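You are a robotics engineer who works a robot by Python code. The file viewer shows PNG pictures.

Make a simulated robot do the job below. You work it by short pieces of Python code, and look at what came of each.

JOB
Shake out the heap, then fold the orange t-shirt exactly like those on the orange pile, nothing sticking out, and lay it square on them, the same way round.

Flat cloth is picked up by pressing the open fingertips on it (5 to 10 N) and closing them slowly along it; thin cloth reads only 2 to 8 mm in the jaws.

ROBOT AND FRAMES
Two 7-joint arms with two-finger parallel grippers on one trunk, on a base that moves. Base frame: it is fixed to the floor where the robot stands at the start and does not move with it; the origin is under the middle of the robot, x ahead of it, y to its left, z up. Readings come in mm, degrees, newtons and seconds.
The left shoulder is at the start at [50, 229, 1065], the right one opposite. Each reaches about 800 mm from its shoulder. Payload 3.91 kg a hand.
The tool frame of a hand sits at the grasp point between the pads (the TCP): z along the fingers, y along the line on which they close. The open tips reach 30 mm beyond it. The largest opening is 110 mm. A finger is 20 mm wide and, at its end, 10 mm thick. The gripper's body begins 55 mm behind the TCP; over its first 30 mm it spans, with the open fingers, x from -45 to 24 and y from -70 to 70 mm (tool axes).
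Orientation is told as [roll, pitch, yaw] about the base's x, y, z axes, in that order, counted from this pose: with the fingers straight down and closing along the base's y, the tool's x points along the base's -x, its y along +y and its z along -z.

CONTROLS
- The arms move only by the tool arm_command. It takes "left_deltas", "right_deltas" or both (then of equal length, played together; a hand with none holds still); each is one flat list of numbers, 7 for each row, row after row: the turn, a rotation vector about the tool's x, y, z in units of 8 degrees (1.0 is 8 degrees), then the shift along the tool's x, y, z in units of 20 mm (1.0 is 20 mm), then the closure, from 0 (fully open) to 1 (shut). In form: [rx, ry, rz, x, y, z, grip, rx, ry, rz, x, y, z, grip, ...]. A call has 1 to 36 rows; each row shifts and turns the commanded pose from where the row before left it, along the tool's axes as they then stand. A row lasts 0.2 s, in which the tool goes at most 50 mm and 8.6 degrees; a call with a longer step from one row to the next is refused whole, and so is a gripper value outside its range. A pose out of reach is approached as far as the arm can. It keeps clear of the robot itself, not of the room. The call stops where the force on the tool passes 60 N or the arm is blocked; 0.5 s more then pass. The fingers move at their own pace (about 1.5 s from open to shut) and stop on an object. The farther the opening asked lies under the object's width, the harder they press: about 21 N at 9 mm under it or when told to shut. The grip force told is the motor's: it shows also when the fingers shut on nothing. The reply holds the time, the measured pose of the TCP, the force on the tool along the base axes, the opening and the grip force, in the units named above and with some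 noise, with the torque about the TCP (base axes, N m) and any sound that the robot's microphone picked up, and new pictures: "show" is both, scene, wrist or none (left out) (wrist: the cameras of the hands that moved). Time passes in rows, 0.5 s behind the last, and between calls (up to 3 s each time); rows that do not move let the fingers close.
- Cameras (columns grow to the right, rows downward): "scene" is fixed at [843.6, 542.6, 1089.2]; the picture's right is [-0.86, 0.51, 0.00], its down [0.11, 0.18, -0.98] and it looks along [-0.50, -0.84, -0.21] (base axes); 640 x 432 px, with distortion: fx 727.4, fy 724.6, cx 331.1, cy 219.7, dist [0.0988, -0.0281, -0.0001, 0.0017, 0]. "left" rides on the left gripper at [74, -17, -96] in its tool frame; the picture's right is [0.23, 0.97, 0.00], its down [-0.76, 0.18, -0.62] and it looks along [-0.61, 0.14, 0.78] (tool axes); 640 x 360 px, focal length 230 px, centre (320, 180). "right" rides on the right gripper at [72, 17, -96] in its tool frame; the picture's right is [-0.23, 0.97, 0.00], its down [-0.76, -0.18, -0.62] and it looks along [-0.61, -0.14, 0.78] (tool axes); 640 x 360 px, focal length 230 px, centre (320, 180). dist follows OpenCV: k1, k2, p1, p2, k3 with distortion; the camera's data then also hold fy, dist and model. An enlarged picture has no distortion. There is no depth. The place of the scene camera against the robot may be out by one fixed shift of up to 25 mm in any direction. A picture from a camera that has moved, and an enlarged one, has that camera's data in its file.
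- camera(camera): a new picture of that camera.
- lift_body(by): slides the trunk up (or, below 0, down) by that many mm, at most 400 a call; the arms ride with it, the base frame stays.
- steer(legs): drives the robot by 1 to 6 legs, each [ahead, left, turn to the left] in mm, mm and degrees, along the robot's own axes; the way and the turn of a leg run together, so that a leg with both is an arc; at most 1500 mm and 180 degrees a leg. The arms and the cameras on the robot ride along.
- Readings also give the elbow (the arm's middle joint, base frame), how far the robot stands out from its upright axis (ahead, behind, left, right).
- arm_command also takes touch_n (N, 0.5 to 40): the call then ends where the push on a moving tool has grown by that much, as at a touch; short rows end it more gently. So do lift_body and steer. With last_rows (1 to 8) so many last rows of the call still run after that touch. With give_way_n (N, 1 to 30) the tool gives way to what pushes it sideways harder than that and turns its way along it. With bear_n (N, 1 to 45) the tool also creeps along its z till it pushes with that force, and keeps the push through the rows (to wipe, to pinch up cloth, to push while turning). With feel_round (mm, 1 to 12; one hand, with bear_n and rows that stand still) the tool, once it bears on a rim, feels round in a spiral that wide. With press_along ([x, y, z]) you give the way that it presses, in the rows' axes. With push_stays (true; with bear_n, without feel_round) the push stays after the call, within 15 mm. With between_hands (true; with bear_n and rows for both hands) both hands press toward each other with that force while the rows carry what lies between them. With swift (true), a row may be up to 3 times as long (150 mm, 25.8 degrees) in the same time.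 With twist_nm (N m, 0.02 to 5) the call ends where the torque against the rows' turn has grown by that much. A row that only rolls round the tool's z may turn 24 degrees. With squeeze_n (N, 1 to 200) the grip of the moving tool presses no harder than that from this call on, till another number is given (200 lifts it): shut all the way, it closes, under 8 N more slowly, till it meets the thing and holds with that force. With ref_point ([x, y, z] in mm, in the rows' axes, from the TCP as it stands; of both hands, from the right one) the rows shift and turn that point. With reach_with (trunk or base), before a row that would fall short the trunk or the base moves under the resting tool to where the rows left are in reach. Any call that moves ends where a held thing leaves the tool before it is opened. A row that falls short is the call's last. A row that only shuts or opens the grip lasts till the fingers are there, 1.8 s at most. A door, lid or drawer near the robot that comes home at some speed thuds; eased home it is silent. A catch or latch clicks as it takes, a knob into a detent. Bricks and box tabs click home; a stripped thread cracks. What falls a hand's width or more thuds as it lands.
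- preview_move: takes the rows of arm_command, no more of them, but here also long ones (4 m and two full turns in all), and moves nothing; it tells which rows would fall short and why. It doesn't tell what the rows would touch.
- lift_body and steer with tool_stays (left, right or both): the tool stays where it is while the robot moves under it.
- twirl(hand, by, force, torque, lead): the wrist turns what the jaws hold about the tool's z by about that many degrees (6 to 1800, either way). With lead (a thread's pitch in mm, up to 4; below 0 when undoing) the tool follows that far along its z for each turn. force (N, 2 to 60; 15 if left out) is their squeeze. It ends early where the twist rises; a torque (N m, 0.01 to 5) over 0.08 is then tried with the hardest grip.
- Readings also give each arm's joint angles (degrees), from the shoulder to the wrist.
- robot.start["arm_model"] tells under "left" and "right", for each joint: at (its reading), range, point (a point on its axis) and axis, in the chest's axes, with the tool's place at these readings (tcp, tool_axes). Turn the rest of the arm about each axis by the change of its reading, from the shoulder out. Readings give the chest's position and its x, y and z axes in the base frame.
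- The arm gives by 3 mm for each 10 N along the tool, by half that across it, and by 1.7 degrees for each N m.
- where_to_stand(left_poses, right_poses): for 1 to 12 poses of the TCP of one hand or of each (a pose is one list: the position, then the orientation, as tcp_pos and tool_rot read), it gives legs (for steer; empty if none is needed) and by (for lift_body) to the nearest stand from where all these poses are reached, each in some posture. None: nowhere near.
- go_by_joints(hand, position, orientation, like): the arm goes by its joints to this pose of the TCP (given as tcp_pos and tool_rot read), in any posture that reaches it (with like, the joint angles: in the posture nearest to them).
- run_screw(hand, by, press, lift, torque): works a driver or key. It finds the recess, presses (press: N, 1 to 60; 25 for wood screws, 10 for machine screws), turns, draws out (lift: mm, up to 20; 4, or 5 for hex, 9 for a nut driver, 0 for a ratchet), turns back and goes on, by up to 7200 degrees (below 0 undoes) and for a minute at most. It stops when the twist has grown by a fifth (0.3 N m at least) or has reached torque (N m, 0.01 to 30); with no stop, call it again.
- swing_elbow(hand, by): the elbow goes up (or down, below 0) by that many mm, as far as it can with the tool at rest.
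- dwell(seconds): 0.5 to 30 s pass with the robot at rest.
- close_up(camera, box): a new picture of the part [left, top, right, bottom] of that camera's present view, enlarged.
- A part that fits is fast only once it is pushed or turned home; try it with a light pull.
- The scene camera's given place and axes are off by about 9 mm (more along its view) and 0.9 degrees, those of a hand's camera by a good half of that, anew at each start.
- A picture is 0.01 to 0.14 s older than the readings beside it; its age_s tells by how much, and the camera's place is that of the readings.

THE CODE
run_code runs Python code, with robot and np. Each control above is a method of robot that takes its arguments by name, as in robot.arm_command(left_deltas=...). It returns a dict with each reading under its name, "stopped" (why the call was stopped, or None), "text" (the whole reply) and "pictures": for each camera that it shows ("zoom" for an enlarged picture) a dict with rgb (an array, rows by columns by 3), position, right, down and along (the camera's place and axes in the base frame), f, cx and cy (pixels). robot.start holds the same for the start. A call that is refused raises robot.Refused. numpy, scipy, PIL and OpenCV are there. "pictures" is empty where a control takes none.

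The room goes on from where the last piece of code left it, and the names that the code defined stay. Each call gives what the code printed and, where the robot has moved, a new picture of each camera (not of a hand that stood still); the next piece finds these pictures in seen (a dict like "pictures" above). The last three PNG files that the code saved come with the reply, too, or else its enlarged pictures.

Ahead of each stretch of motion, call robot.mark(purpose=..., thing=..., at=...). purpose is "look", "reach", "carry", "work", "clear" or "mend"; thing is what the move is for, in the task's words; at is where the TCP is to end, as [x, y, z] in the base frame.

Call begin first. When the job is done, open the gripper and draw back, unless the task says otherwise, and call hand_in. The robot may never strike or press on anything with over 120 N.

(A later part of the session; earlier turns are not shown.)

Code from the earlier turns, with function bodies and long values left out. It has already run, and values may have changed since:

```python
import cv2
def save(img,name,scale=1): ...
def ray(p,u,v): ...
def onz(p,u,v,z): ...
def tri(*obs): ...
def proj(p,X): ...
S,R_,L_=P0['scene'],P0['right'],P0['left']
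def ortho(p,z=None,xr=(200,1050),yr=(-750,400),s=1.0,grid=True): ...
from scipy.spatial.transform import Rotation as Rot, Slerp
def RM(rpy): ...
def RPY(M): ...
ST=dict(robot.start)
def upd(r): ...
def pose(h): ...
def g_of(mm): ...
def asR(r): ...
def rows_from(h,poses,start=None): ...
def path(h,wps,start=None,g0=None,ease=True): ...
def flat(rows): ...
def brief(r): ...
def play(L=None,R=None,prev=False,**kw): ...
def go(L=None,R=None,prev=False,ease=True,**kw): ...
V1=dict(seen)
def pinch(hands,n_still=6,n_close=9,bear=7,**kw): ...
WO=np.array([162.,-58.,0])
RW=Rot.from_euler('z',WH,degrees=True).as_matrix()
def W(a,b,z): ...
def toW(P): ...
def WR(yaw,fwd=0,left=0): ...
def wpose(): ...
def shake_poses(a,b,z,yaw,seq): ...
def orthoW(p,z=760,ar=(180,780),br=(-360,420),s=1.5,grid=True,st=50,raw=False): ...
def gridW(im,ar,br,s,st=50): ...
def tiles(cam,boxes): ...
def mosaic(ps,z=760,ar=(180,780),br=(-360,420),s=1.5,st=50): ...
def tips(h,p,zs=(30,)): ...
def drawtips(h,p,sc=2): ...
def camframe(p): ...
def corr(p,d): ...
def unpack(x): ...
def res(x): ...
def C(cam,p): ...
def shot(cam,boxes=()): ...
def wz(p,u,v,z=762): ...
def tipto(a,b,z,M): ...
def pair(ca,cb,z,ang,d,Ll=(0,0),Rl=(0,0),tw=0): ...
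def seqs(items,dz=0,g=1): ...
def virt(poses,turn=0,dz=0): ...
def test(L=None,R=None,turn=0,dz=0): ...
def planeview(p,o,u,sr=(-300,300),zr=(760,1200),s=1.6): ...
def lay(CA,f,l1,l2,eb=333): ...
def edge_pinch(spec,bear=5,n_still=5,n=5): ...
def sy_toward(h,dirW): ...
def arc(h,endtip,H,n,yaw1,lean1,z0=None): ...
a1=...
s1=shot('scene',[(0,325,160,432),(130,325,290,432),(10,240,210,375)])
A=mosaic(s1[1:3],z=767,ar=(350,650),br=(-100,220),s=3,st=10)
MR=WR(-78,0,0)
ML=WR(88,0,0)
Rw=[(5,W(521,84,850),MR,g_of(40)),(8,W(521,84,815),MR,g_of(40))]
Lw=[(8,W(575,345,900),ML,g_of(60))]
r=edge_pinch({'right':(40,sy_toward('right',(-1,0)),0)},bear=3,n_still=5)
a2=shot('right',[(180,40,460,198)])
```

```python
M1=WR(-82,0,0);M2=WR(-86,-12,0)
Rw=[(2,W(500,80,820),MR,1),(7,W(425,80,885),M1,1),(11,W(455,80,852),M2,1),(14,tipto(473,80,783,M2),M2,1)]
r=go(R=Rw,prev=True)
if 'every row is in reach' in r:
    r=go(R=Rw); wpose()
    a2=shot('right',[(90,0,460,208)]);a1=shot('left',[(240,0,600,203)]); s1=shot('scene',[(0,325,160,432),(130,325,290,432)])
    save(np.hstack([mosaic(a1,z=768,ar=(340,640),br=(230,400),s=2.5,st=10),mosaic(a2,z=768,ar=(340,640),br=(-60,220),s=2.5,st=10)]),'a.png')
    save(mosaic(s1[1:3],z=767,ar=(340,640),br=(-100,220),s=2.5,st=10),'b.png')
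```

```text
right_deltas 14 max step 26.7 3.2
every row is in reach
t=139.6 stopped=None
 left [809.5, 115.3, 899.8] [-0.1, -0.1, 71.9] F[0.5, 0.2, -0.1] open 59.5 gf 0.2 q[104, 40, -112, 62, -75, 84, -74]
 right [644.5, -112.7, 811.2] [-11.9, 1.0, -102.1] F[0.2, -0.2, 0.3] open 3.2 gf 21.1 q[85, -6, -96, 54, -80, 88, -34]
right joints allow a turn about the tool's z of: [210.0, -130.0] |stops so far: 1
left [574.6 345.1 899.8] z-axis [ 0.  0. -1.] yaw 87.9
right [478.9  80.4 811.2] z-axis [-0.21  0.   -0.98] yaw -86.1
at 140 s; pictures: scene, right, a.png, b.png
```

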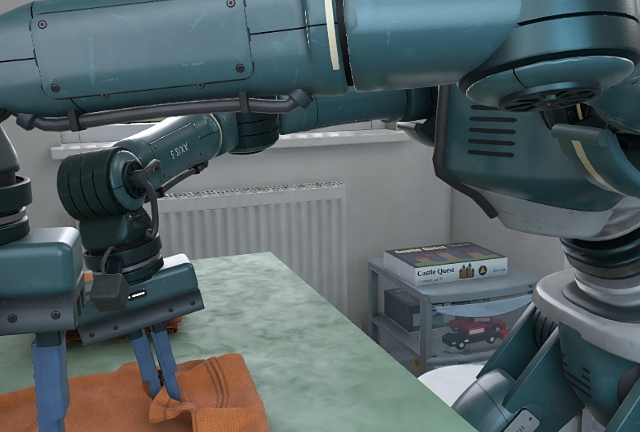

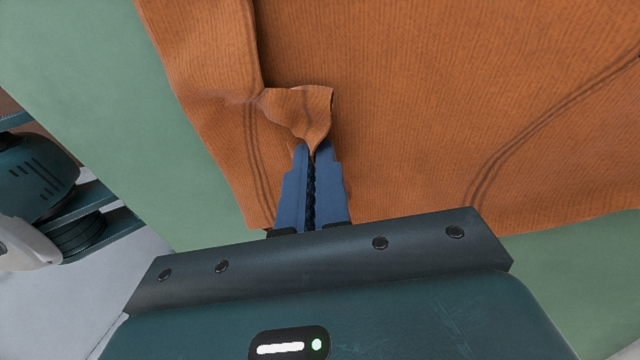

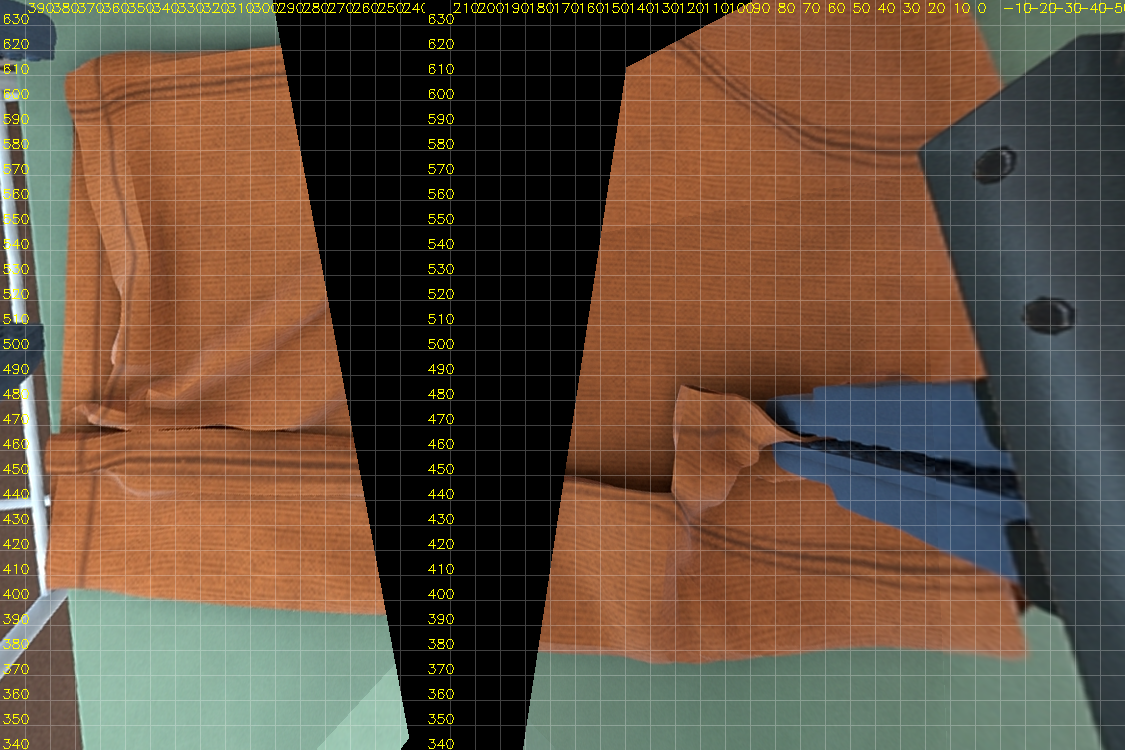

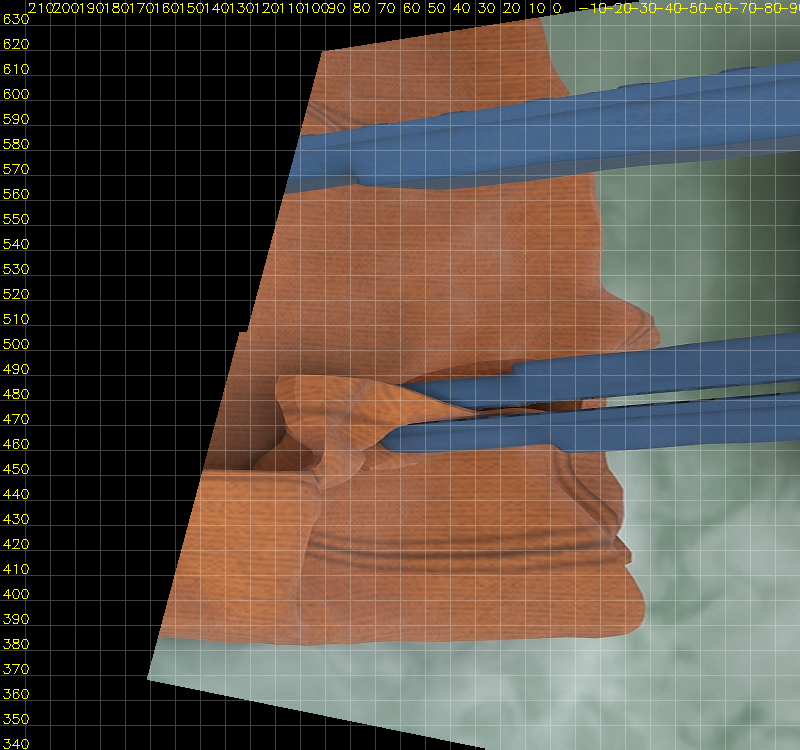

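```python
def arcpt(th,R=106,c=(378,770)): return c[0]+R*np.cos(np.radians(th)),c[1]+R*np.sin(np.radians(th))
poses=[]
for th,bb,ln in [(20,79,-10),(38,78,-7),(56,77,-4),(74,76,0),(90,75,3),(102,75,5),(108,75,6),(108,75,6)]:
    a_,z_=arcpt(th,R=106+ (8 if th>60 else 0)); M=WR(-86,ln,0); poses.append((tipto(a_,bb,z_,M),M,1.))
r=play(None,poses,prev=True)
if 'every row is in reach' in r:
    r=play(None,poses); wpose()
    s1=shot('scene',[(90,270,330,432)]); save(s1[1]['rgb'],'a.png',1.6)
    save(mosaic(s1[1:2],z=762,ar=(300,640),br=(-100,220),s=2.5,st=10),'b.png')
```

```text
right_deltas 8 max step 37.0 4.0
every row is in reach
t=141.4 stopped=None
 left [809.4, 115.3, 899.8] [-0.1, 0.0, 71.8] F[0.4, 0.2, 0.1] open 59.5 gf 0.0 q[104, 40, -112, 62, -75, 84, -74]
 right [508.3, -79.2, 908.6] [6.2, -0.4, -102.0] F[0.0, -0.1, -0.3] open 3.2 gf 21.6 q[100, 4, -93, 105, -86, 86, 8]
right joints allow a turn about the tool's z of: [160.0, -180.0] |stops so far: 1
left [574.6 345.  899.8] z-axis [ 0. -0. -1.] yaw 87.8
right [338.7  75.1 908.6] z-axis [ 0.11  0.   -0.99] yaw -86.0
at 142 s; pictures: scene, right, a.png, b.png
```

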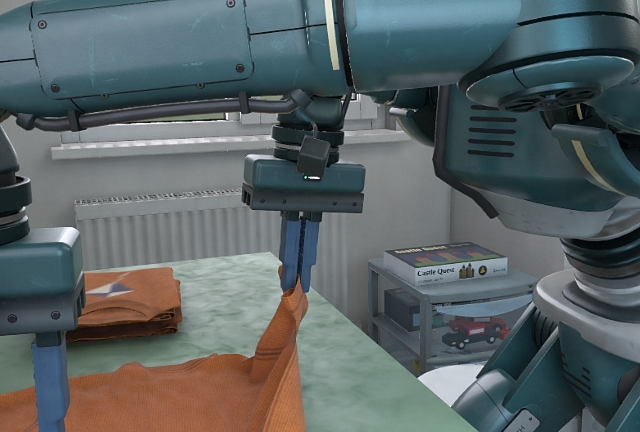

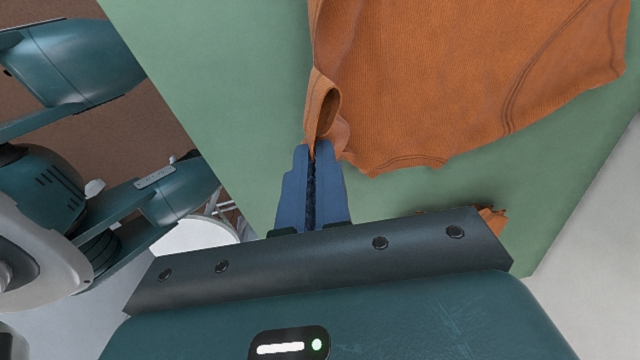

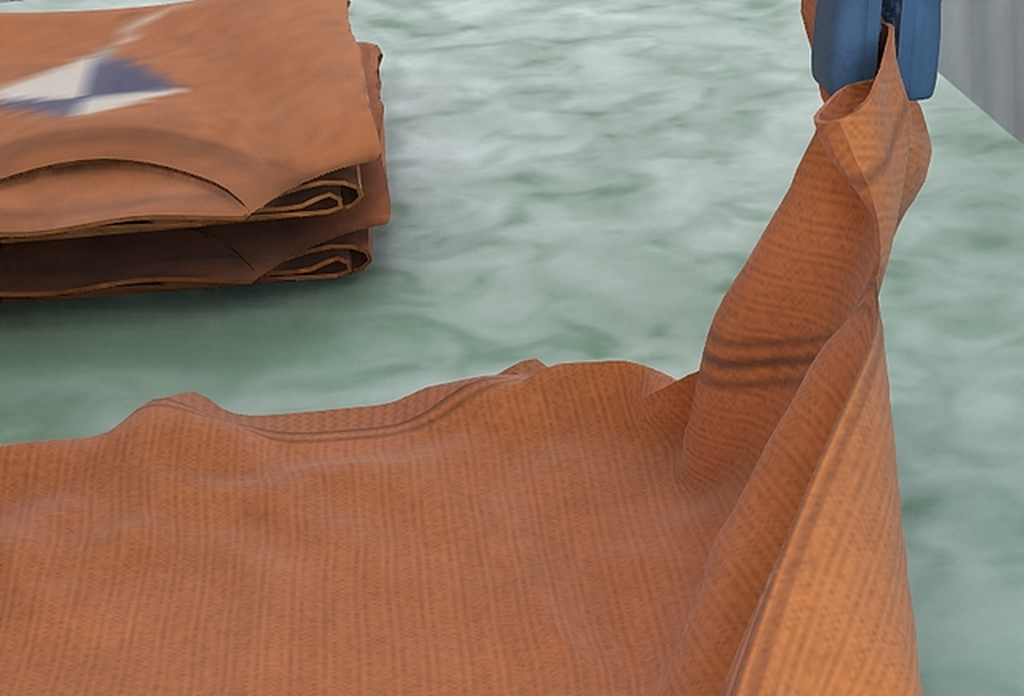

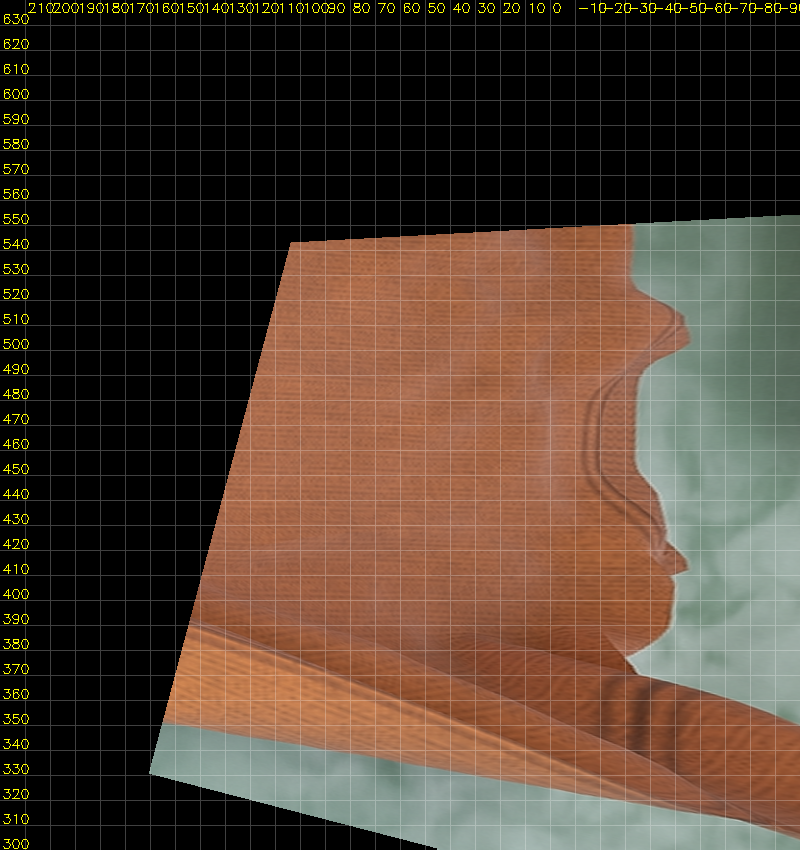

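```python
poses=[]
for th,R,bb,ln in [(100,110,75,4),(88,105,75,2),(74,102,75,-2),(60,100,75,-6),(46,99,75,-10),(33,99,75,-14),(22,99,75,-17),(14,99,75,-19),(10,99,75,-20)]:
    a_,z_=arcpt(th,R=R); M=WR(-84,ln,0); poses.append((tipto(a_,bb,z_,M),M,1.))
r=play(None,poses,prev=True)
if 'every row is in reach' in r:
    r=play(None,poses); wpose()
    a2=shot('right',[(90,0,460,208)]);a1=shot('left',[(240,0,600,203)]); s1=shot('scene',[(0,325,160,432),(130,325,290,432)])
    save(np.hstack([mosaic(a1,z=768,ar=(340,640),br=(230,400),s=2.5,st=10),mosaic(a2,z=768,ar=(340,640),br=(-60,220),s=2.5,st=10)]),'a.png')
    save(mosaic(s1[1:3],z=767,ar=(340,640),br=(-100,220),s=2.5,st=10),'b.png')
```

```text
right_deltas 9 max step 27.4 4.0
every row is in reach
t=144.1 stopped=None
 left [809.5, 115.2, 899.8] [-0.1, -0.1, 71.8] F[0.4, -0.1, -0.1] open 59.5 gf 0.0 q[104, 40, -112, 62, -75, 84, -74]
 right [649.8, -120.2, 814.7] [-19.9, 2.0, -100.2] F[0.1, -0.4, 0.0] open 3.2 gf 21.0 q[84, -11, -95, 40, -76, 96, -44]
right joints allow a turn about the tool's z of: [220.0, -120.0] |stops so far: 1
left [574.7 345.  899.8] z-axis [ 0.  0. -1.] yaw 87.8
right [486.   74.7 814.7] z-axis [-0.34 -0.   -0.94] yaw -84.2
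at 144 s; pictures: scene, right, a.png, b.png
```

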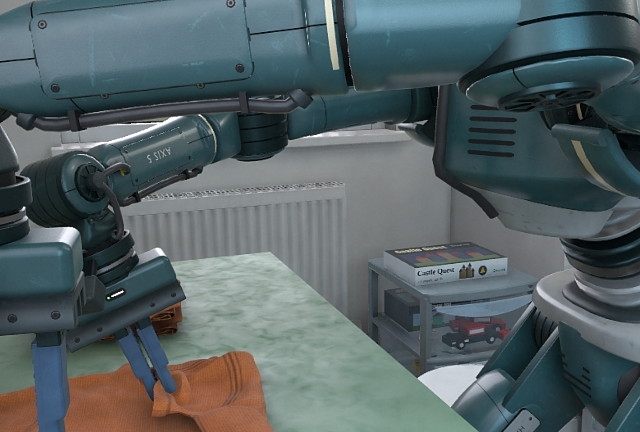

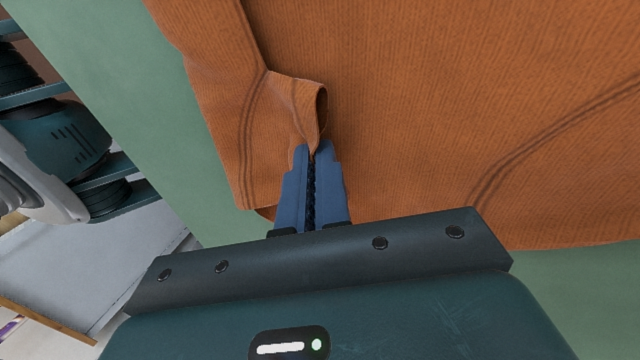

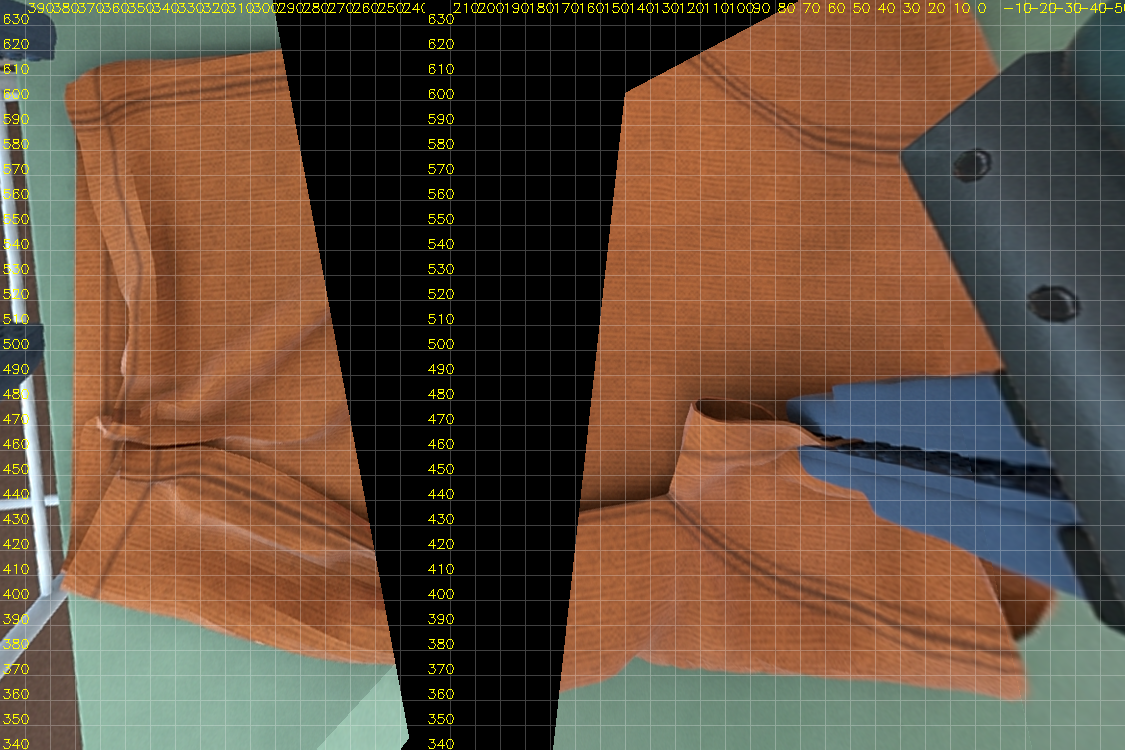

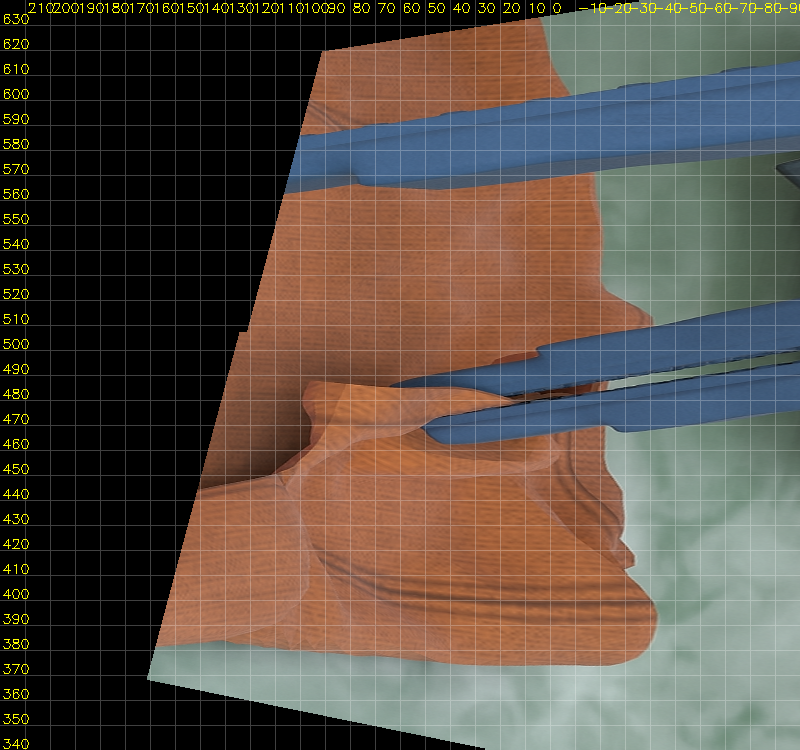

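```python
ML=WR(92,0,-10)
Lw=[(7,W(432,275,870),ML,g_of(50))]
r=go(L=Lw,prev=True)
if 'every row is in reach' in r:
    robot.mark(purpose='mend',thing='orange t-shirt: middle of the near flap',at=W(425,270,795).tolist())
    r=go(L=Lw); wpose()
    a1=shot('left',[(160,0,500,191)]); save(a1[1]['rgb'],'a.png',1.8)
    save(mosaic(a1,z=768,ar=(340,640),br=(180,400),s=3,st=10),'b.png')
```

```text
left_deltas 7 max step 34.4 1.6
every row is in reach
t=146.0 stopped=None
 left [652.9, 86.2, 870.7] [0.6, 10.0, 76.6] F[0.5, 0.1, 0.2] open 51.2 gf 0.1 q[107, 61, -113, 107, -76, 74, -47]
 right [649.6, -119.9, 814.9] [-19.8, 2.0, -100.3] F[0.1, -0.4, -0.1] open 3.2 gf 21.1 q[84, -10, -95, 40, -76, 96, -44]
left joints allow a turn about the tool's z of: [120.0, -220.0] |stops so far: 1
left [432.1 273.9 870.7] z-axis [-0.   -0.17 -0.98] yaw 92.6
right [485.8  74.9 814.9] z-axis [-0.34 -0.   -0.94] yaw -84.3
at 146 s; pictures: scene, left, a.png, b.png
```

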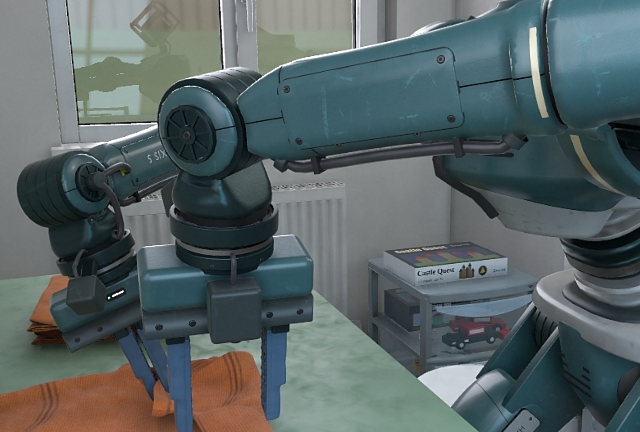

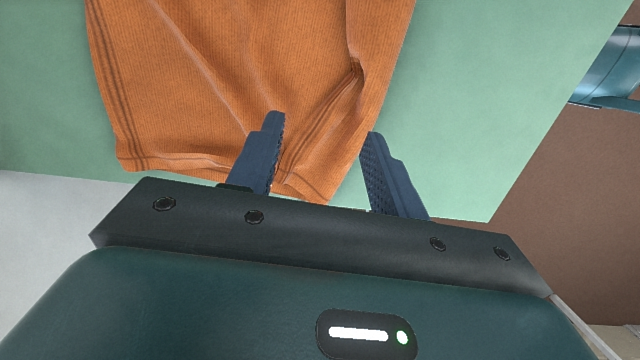

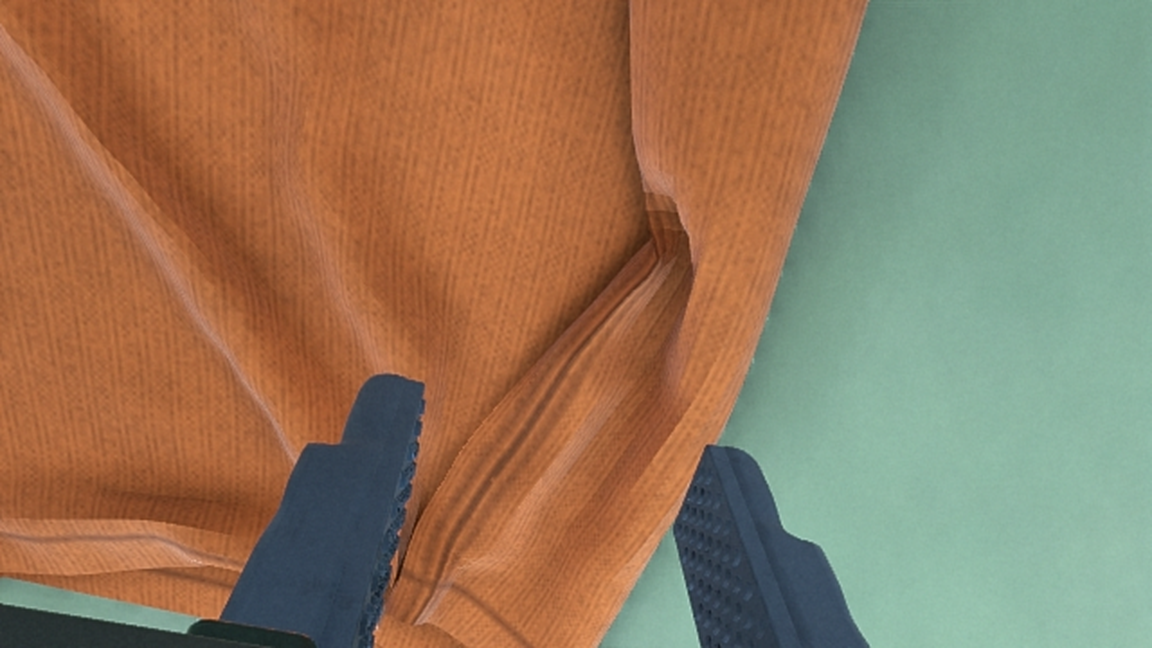

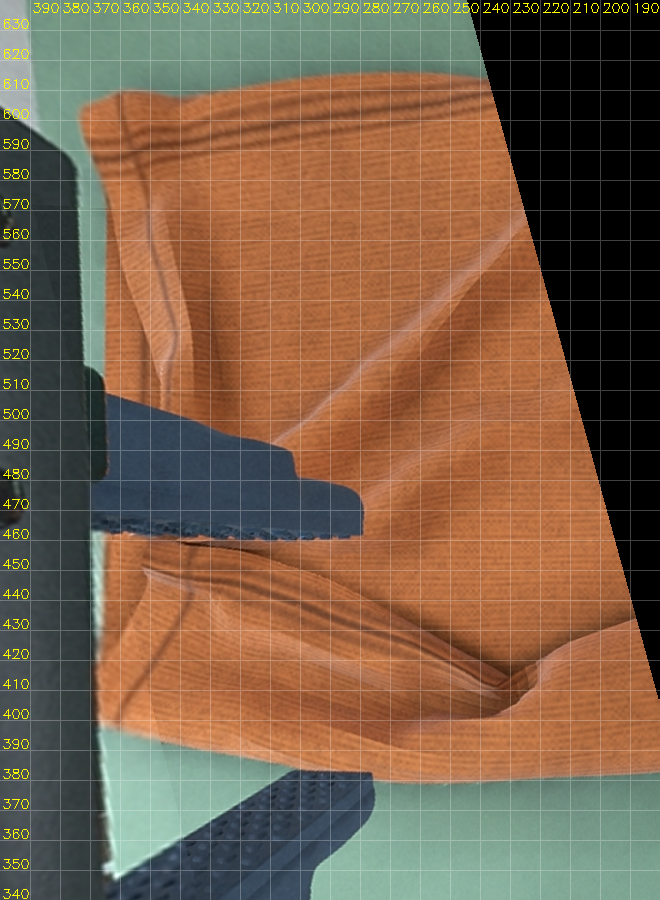

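```python
ML=WR(73,0,0)
Lw=[(4,W(433,291,825),ML,g_of(36)),(7,W(432,291,798),ML,g_of(36))]
r=go(L=Lw,prev=True)
if 'every row is in reach' in r:
    r=go(L=Lw); wpose()
    a1=shot('left',[(190,20,470,178)]); save(a1[1]['rgb'],'a.png',1.6)
```

```text
left_deltas 7 max step 16.2 5.5
every row is in reach
t=147.7 stopped=None
 left [657.9, 103.3, 797.2] [-0.2, 0.2, 56.5] F[0.4, -0.1, 0.2] open 36.2 gf 0.0 q[100, 57, -117, 106, -90, 70, -62]
 right [649.7, -119.9, 814.9] [-19.8, 2.0, -100.3] F[0.2, -0.5, -0.2] open 3.2 gf 21.5 q[84, -10, -95, 40, -76, 96, -44]
left joints allow a turn about the tool's z of: [110.0, -230.0] |stops so far: 1
left [432.2 291.7 797.2] z-axis [ 0. -0. -1.] yaw 72.5
right [485.9  74.9 814.9] z-axis [-0.34 -0.   -0.94] yaw -84.3
at 148 s; pictures: scene, left, a.png
```

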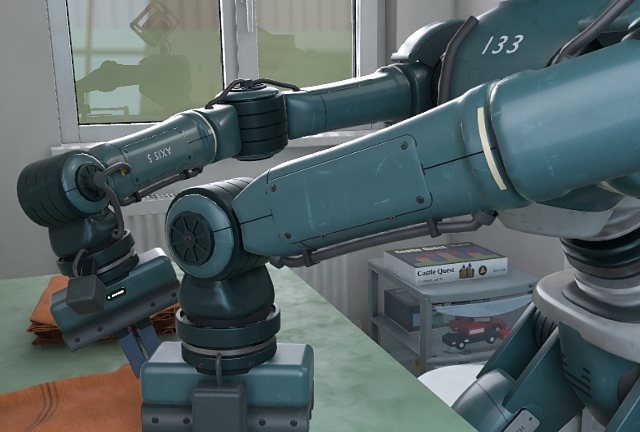

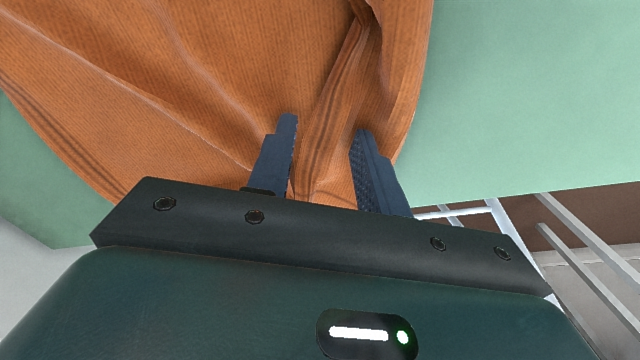

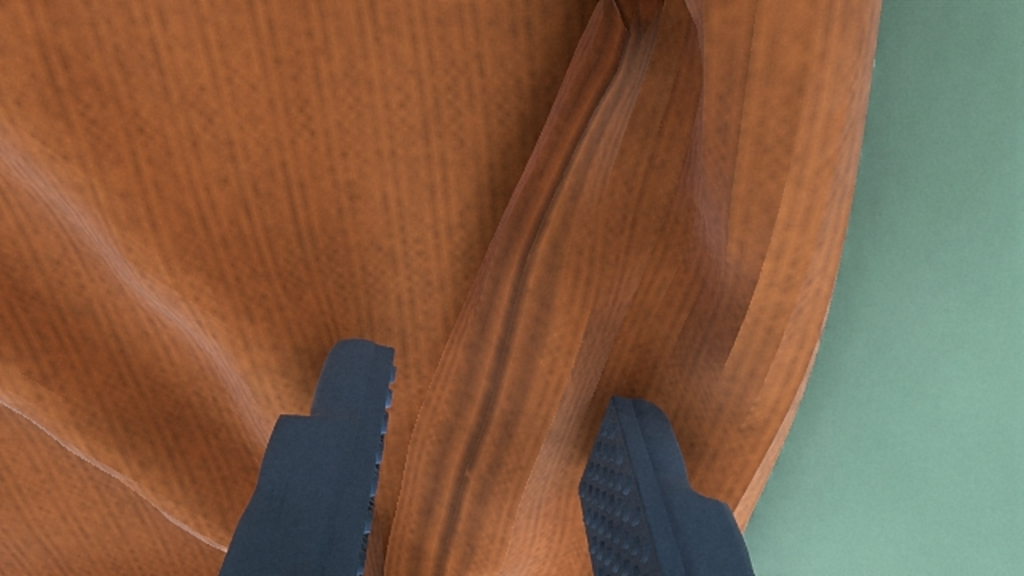

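```python
pl,Ml=pose('left')
r=go(L=[(2,pl+RW@np.array([-1,0,-3.7]),ML,g_of(36)),(7,pl+RW@np.array([-8,2,-3.7]),ML,g_of(13)),(8,pl+RW@np.array([-10,3,-3.7]),ML,1),(11,None,ML,1)],ease=False)
M2=WR(87,-15,0)
r=go(L=[(3,W(428,300,815),WR(78,-5,0),1),(8,tipto(436,312,778,M2),M2,1)]); wpose()
a2=shot('right',[(90,0,460,208)]);a1=shot('left',[(160,0,560,225)])
save(np.hstack([mosaic(a1,z=766,ar=(340,640),br=(200,400),s=2.5,st=10),mosaic(a2,z=766,ar=(340,640),br=(-60,220),s=2.5,st=10)]),'a.png')
```

```text
t=150.0 stopped=None
 left [649.2, 108.3, 794.5] [0.1, -0.3, 57.0] F[0.5, 0.0, 0.3] open 2.4 gf 20.8 q[101, 58, -119, 108, -91, 70, -60]
 right [649.7, -119.9, 814.9] [-19.8, 2.0, -100.3] F[0.2, -0.5, 0.0] open 3.2 gf 20.9 q[84, -10, -95, 40, -76, 96, -44]
left joints allow a turn about the tool's z of: [110.0, -230.0] |stops so far: 1
t=152.0 stopped=None
 left [674.4, 120.2, 806.9] [14.7, 0.6, 71.3] F[0.0, 0.1, -0.2] open 2.4 gf 20.3 q[99, 50, -117, 90, -75, 83, -59]
 right [649.9, -119.9, 814.9] [-20.2, 2.1, -100.2] F[0.3, -0.6, -0.2] open 3.2 gf 20.5 q[84, -11, -94, 39, -76, 96, -45]
left joints allow a turn about the tool's z of: [110.0, -240.0] |stops so far: 1
left [443.4 312.5 806.9] z-axis [-0.25  0.   -0.97] yaw 87.3
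right [486.1  75.  814.9] z-axis [-0.35 -0.   -0.94] yaw -84.2
at 152 s; pictures: scene, left, a.png
```

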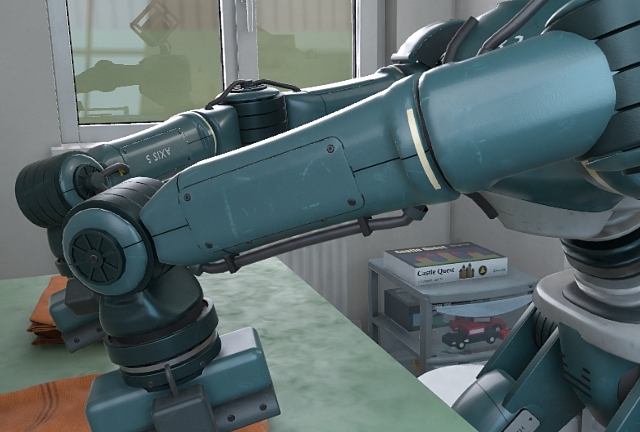

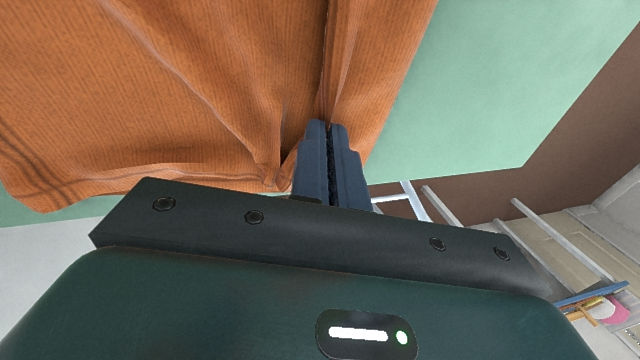

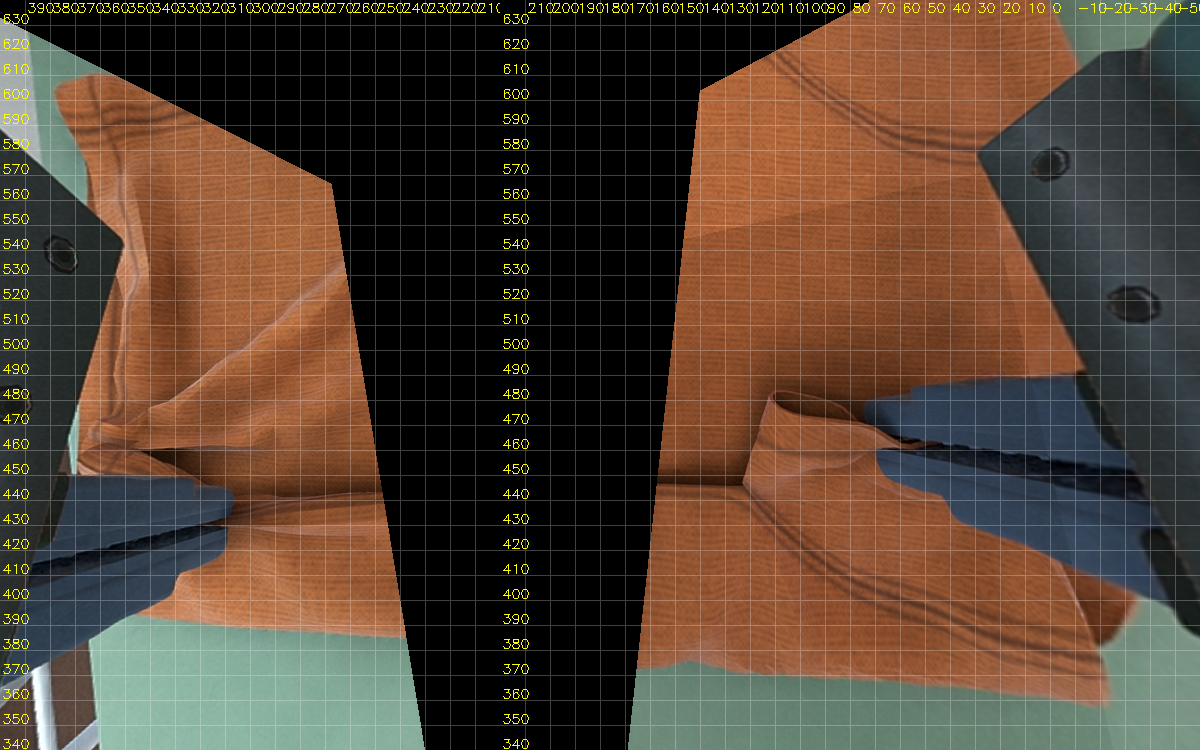

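```python
pl,Ml=pose('left');pr,Mr=pose('right')
dA=RW@np.array([1.,0,0])
Lw=[(4,pl+9*dA+[0,0,1],Ml,g_of(32)),(7,pl+22*dA+[0,0,50],Ml,g_of(44)),(14,W(560,335,930),WR(88,0,-6),g_of(70))]
Rw=[(4,pr+9*dA+[0,0,1],WR(-84,-17,0),g_of(32)),(7,pr+22*dA+[0,0,55],WR(-86,-10,0),g_of(44)),(14,W(590,65,950),WR(-80,12,8),g_of(70))]
r=go(L=Lw,R=Rw,prev=True)
if 'every row is in reach' in r:
    robot.mark(purpose='reach',thing='orange t-shirt: far side edge and sleeve',at=W(680,65,800).tolist())
    r=go(L=Lw,R=Rw); wpose()
    a1=shot('left',[(160,0,440,158),(320,0,600,158)]);a2=shot('right',[(20,0,330,174),(230,0,540,174)]); s1=shot('scene',[(0,325,160,432),(130,325,290,432)])
    save(np.hstack([mosaic(a1,z=765,ar=(340,760),br=(170,420),s=2.2,st=10),mosaic(a2,z=765,ar=(340,760),br=(-90,220),s=2.2,st=10)]),'a.png')
    save(mosaic(s1[1:3],z=767,ar=(340,640),br=(-100,220),s=2.5,st=10),'b.png')
```

```text
left_deltas 14 max step 23.2 2.3
right_deltas 14 max step 23.1 3.5
every row is in reach
t=155.2 stopped=None
 left [793.5, 110.2, 929.1] [0.2, 6.1, 72.1] F[0.1, 0.3, 0.2] open 70.0 gf 0.1 q[106, 43, -108, 65, -71, 87, -74]
 right [747.4, -157.6, 949.2] [13.3, 5.8, -95.3] F[0.1, -0.1, -0.1] open 70.2 gf 0.1 q[99, -2, -92, 50, -87, 80, -46]
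left joints allow a turn about the tool's z of: [100.0, -250.0] |right joints allow a turn about the tool's z of: [220.0, -120.0] |stops so far: 1
left [560.7 335.7 929.1] z-axis [-0.01 -0.11 -0.99] yaw 88.1
right [590.2  65.6 949.2] z-axis [ 0.21  0.14 -0.97] yaw -79.3
at 155 s; pictures: scene, right, left, a.png, b.png
```

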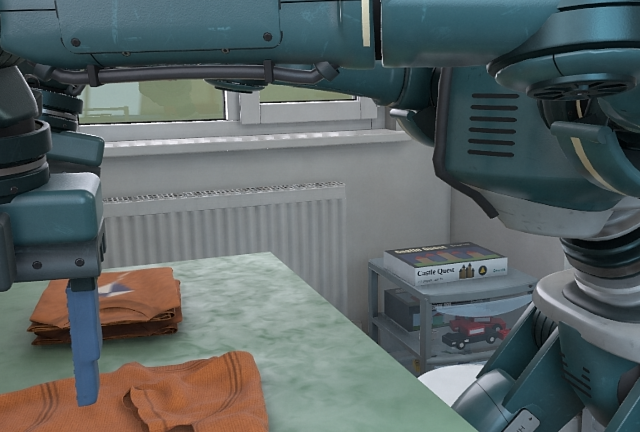

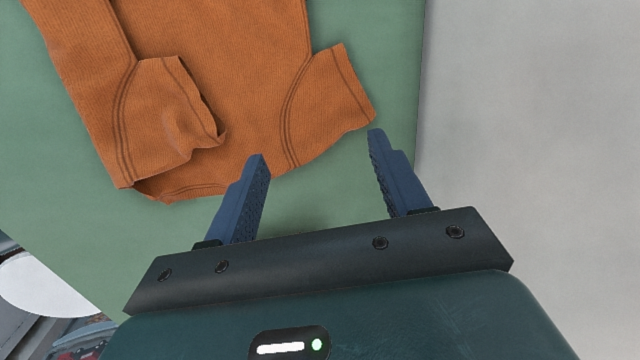

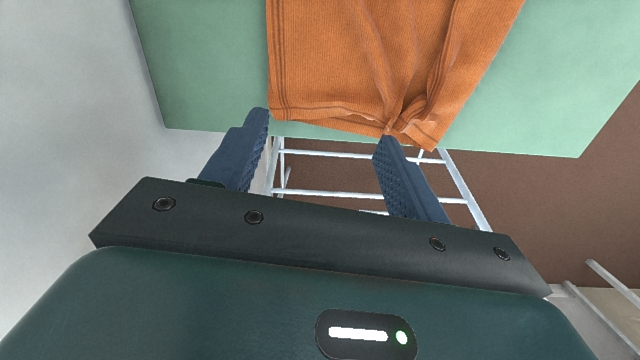

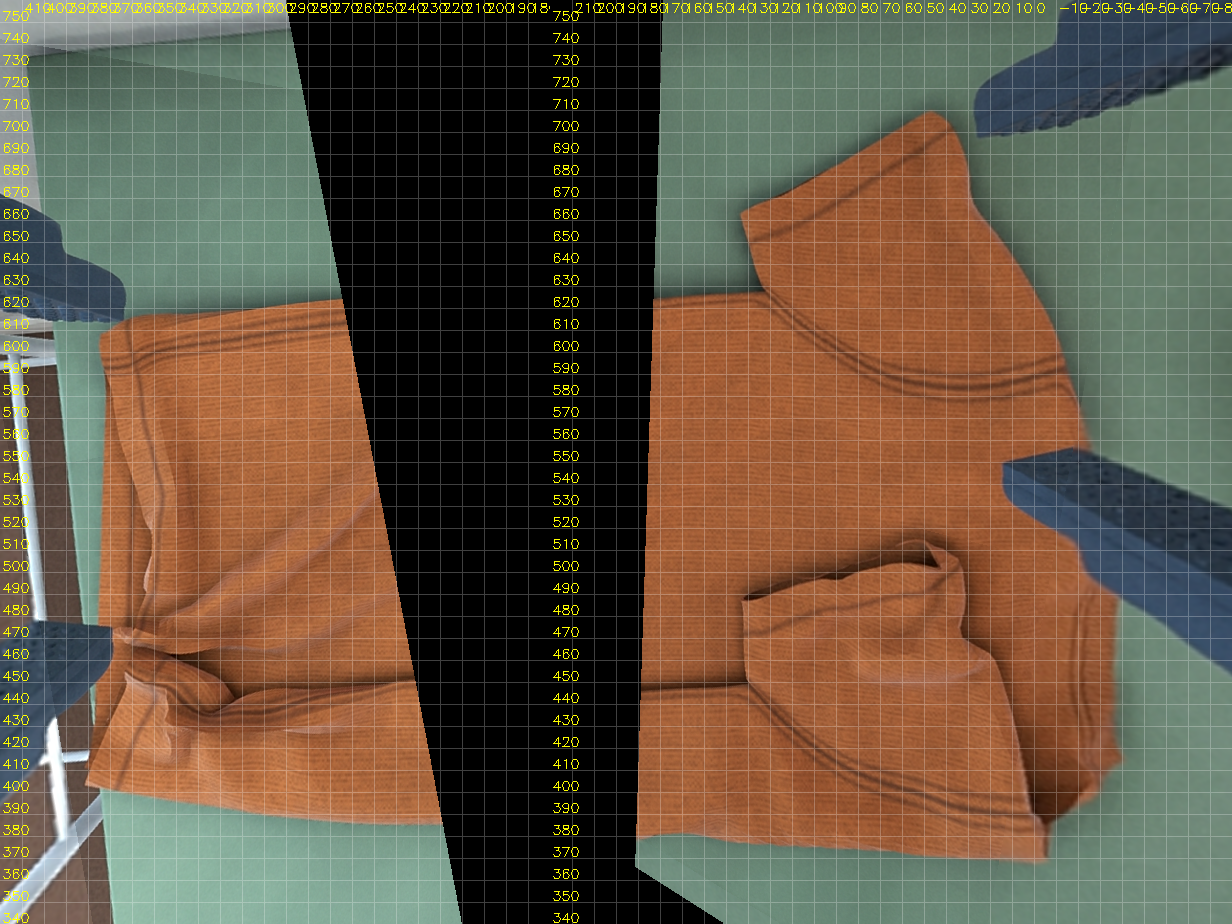

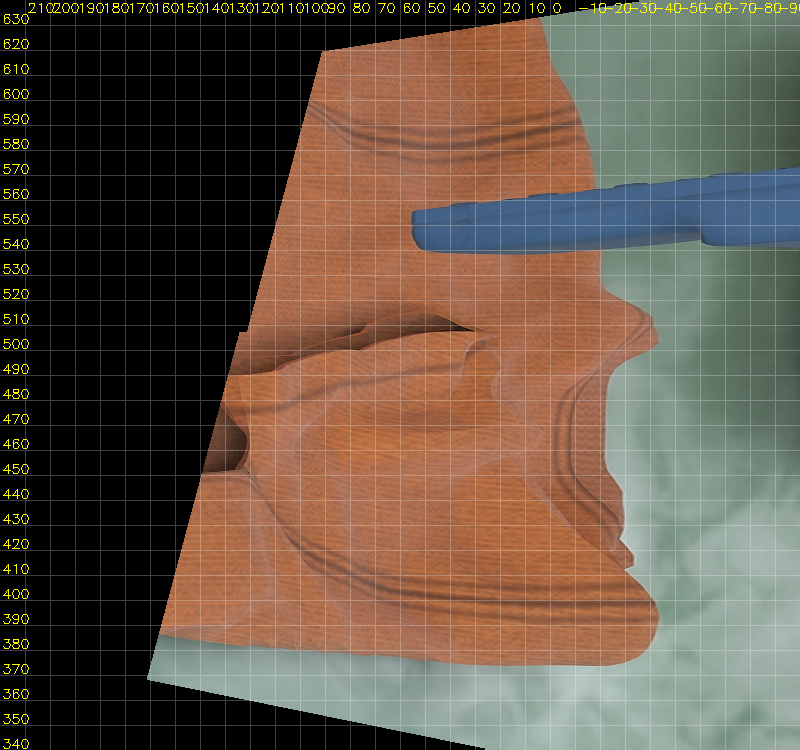

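```python
V16=dict(seen); m16l=a1;m16r=a2
s1=shot('scene',[(400,200,640,432)])
def sideview(p,b,ar=(-100,350),zr=(550,1000),s=2):
    As=np.arange(ar[1],ar[0],-1/s);zs=np.arange(zr[1],zr[0],-1/s)
    Z,A=np.meshgrid(zs,As,indexing='ij'); Pw=np.stack([A,np.full_like(A,b),Z],-1)@RW.T+WO
    uv=proj(p,Pw).astype(np.float32); im=cv2.remap(np.ascontiguousarray(p['rgb']).astype(np.uint8),uv[...,0],uv[...,1],cv2.INTER_CUBIC)
    return gridW(im,zr,ar,s,50)
save(np.hstack([sideview(s1[0],-150,s=1.5),sideview(s1[0],0,s=1.5)]),'a.png')
print(ST['chest position'],ST['trunk travel left (down, up)'],ST['robot x, y, heading'])
MRg=WR(-68,0,0);MLg=WR(88,0,0)
def rp(p,M): return np.r_[p,RPY(M)].round(1).tolist()
r=robot.where_to_stand(left_poses=[rp(W(603,352,790),MLg),rp(W(520,352,800),WR(88,15,0))],right_poses=[rp(W(682,73,797),MRg),rp(W(420,75,812),WR(-110,15,0))]); print(r['text'])
```

```text
[161.0, -59.6, 1064.6] [-285.0, 218.0] [162.1, -57.7, -14.9]
legs: None
by: None
at 155 s; pictures: scene, a.png
```

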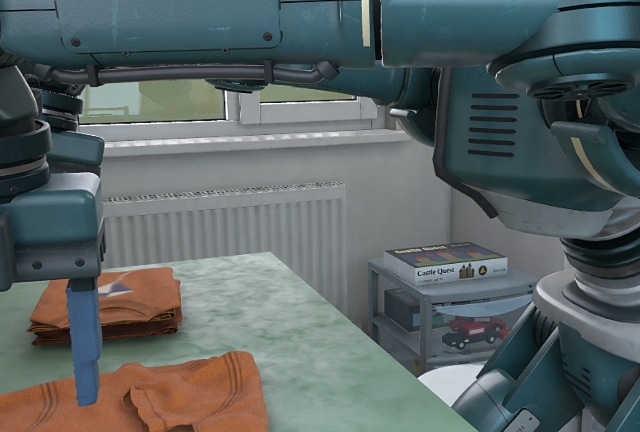

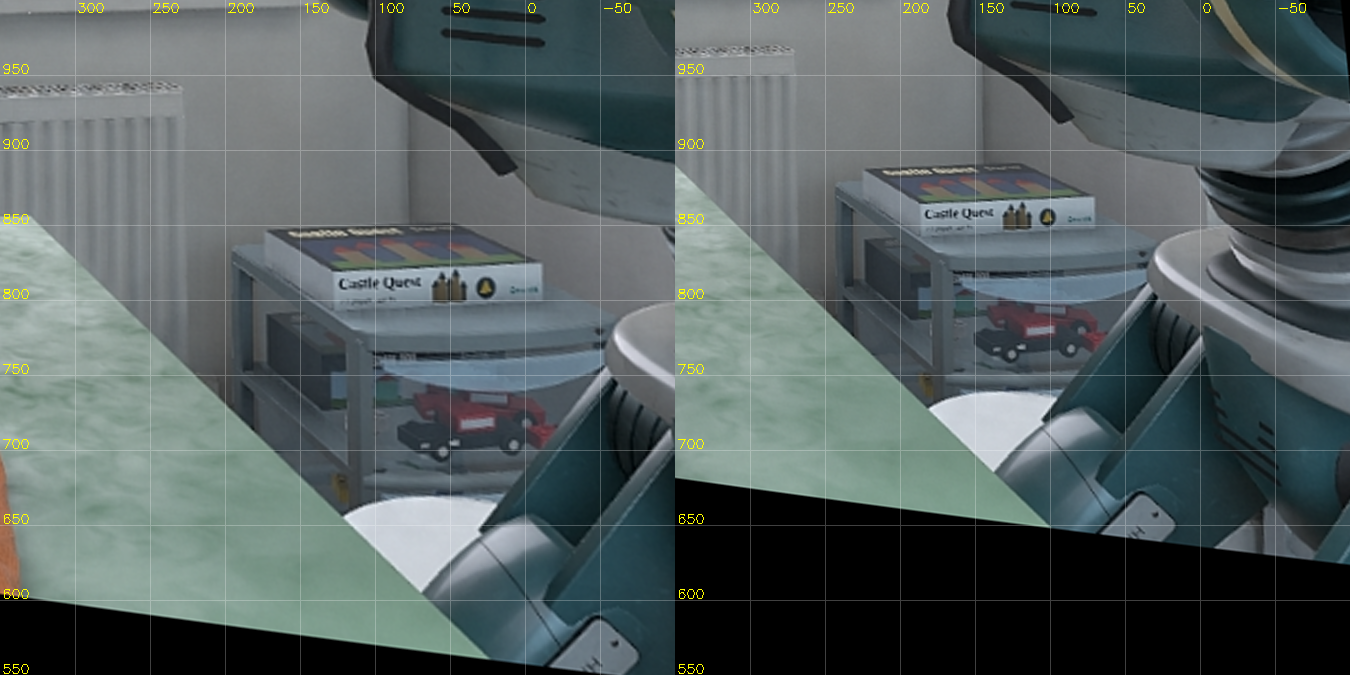

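```python
Rc=C('right',R_)
print([wz(Rc,u,v,0) for u,v in ((398,37),(397.5,47),(405,36.5))])
print('stool leg',wz(C('right',V1['right']),247,96,0))
def virt2(poses,mv=(0,0),turn=0,dz=0):
    Q=Rot.from_euler('z',-turn,degrees=True).as_matrix(); c0=np.r_[ST['robot x, y, heading'][:2],0]; d=RW@np.array([*mv,0.])
    return [(c0+Q@(np.array(p)-c0-d)-[0,0,dz],Q@M,g) for p,M,g in poses]
def test2(L=None,R=None,mv=(0,0),turn=0,dz=0):
    return test(virt2(L,mv,turn,dz) if L else None,virt2(R,mv,turn,dz) if R else None)
for mv,turn in(((45,0),16),((50,0),18),((55,0),18)):
    print(mv,turn,test2([(W(603,352,788),MLg,1),(W(520,352,800),WR(88,15,0),1)],[(W(684,73,795),MRg,1),(W(420,75,812),WR(-110,15,0),1)],mv,turn))
```

```text
[array([198. , 297.3,   0. ]), array([235.5, 304.8,  -0. ]), array([194.8, 327.2,  -0. ])]
stool leg [  -5.  -290.2    0. ]
(45, 0) 16 every row is in reach
(50, 0) 18 every row is in reach
(55, 0) 18 every row is in reach
at 155 s; pictures: scene
```

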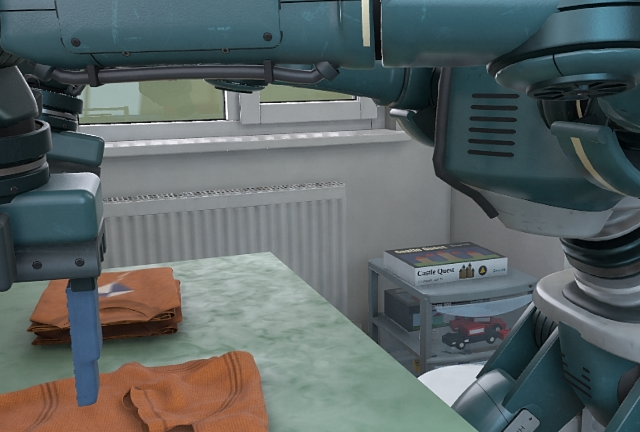

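```python
robot.mark(purpose='reach',thing='orange t-shirt: far side edge and sleeve',at=W(682,73,797).tolist())
r=upd(robot.steer(legs=[[47,8,16]],tool_stays='both')); brief(r); wpose()
print(r['robot x, y, heading'],toW(np.r_[r['robot x, y, heading'][:2],0]),r['stands out'])
```

```text
t=158.2 stopped=None
 left [794.4, 109.5, 929.3] [-0.1, 6.1, 72.0] F[0.5, 0.2, 0.4] open 70.0 gf 0.0 q[103, 22, -105, 59, -68, 86, -75]
 right [748.0, -158.2, 949.5] [13.3, 5.5, -95.1] F[0.0, -0.5, -0.1] open 70.2 gf 0.1 q[103, 31, -96, 90, -89, 80, -23]
stops so far: 1
left [561.7 335.3 929.3] z-axis [-0.   -0.11 -0.99] yaw 88.0
right [590.9  65.2 949.5] z-axis [ 0.21  0.14 -0.97] yaw -79.1
[206.7, -56.8, 1.1] [42.63763298 13.47450384  0.        ] [650.0, 300.0, 400.0, 430.0]
at 158 s; pictures: scene
```

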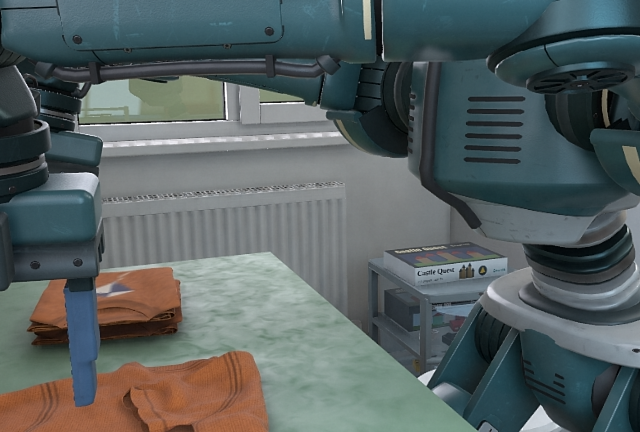

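```python
ML=WR(90,0,0);MR=WR(-73,0,0)
Lw=[(5,W(597,350,835),ML,g_of(30)),(8,W(599,352,803),ML,g_of(30))]
Rw=[(5,W(676,75,850),MR,g_of(40)),(8,W(681,75,815),MR,g_of(40))]
r=go(L=Lw,R=Rw,prev=True)
if 'every row is in reach' in r:
    r=go(L=Lw,R=Rw); wpose()
    a1=shot('left',[(190,40,470,198)]);a2=shot('right',[(180,40,460,198)])
    save(np.vstack([a1[1]['rgb'],a2[1]['rgb']]),'a.png',1.5)
    save(np.hstack([mosaic(a1,z=763,ar=(380,740),br=(250,420),s=2.5,st=10),mosaic(a2,z=763,ar=(380,740),br=(-60,170),s=2.5,st=10)]),'b.png')
```

```text
left_deltas 8 max step 27.0 1.3
right_deltas 8 max step 35.8 3.2
every row is in reach
t=160.3 stopped=None
 left [834.9, 115.3, 802.3] [0.1, -0.2, 74.2] F[0.3, 0.2, 0.4] open 29.9 gf 0.0 q[89, 11, -109, 39, -75, 77, -81]
 right [838.3, -173.3, 815.2] [0.2, 0.0, -89.2] F[0.1, -0.3, -0.2] open 39.8 gf 0.0 q[87, 10, -99, 40, -85, 82, -59]
left joints allow a turn about the tool's z of: [90.0, -260.0] |right joints allow a turn about the tool's z of: [230.0, -110.0] |stops so far: 1
left [599.1 352.1 802.3] z-axis [-0.  0. -1.] yaw 90.2
right [681.9  75.6 815.2] z-axis [ 0.  0. -1.] yaw -73.2
at 160 s; pictures: scene, right, left, a.png, b.png
```

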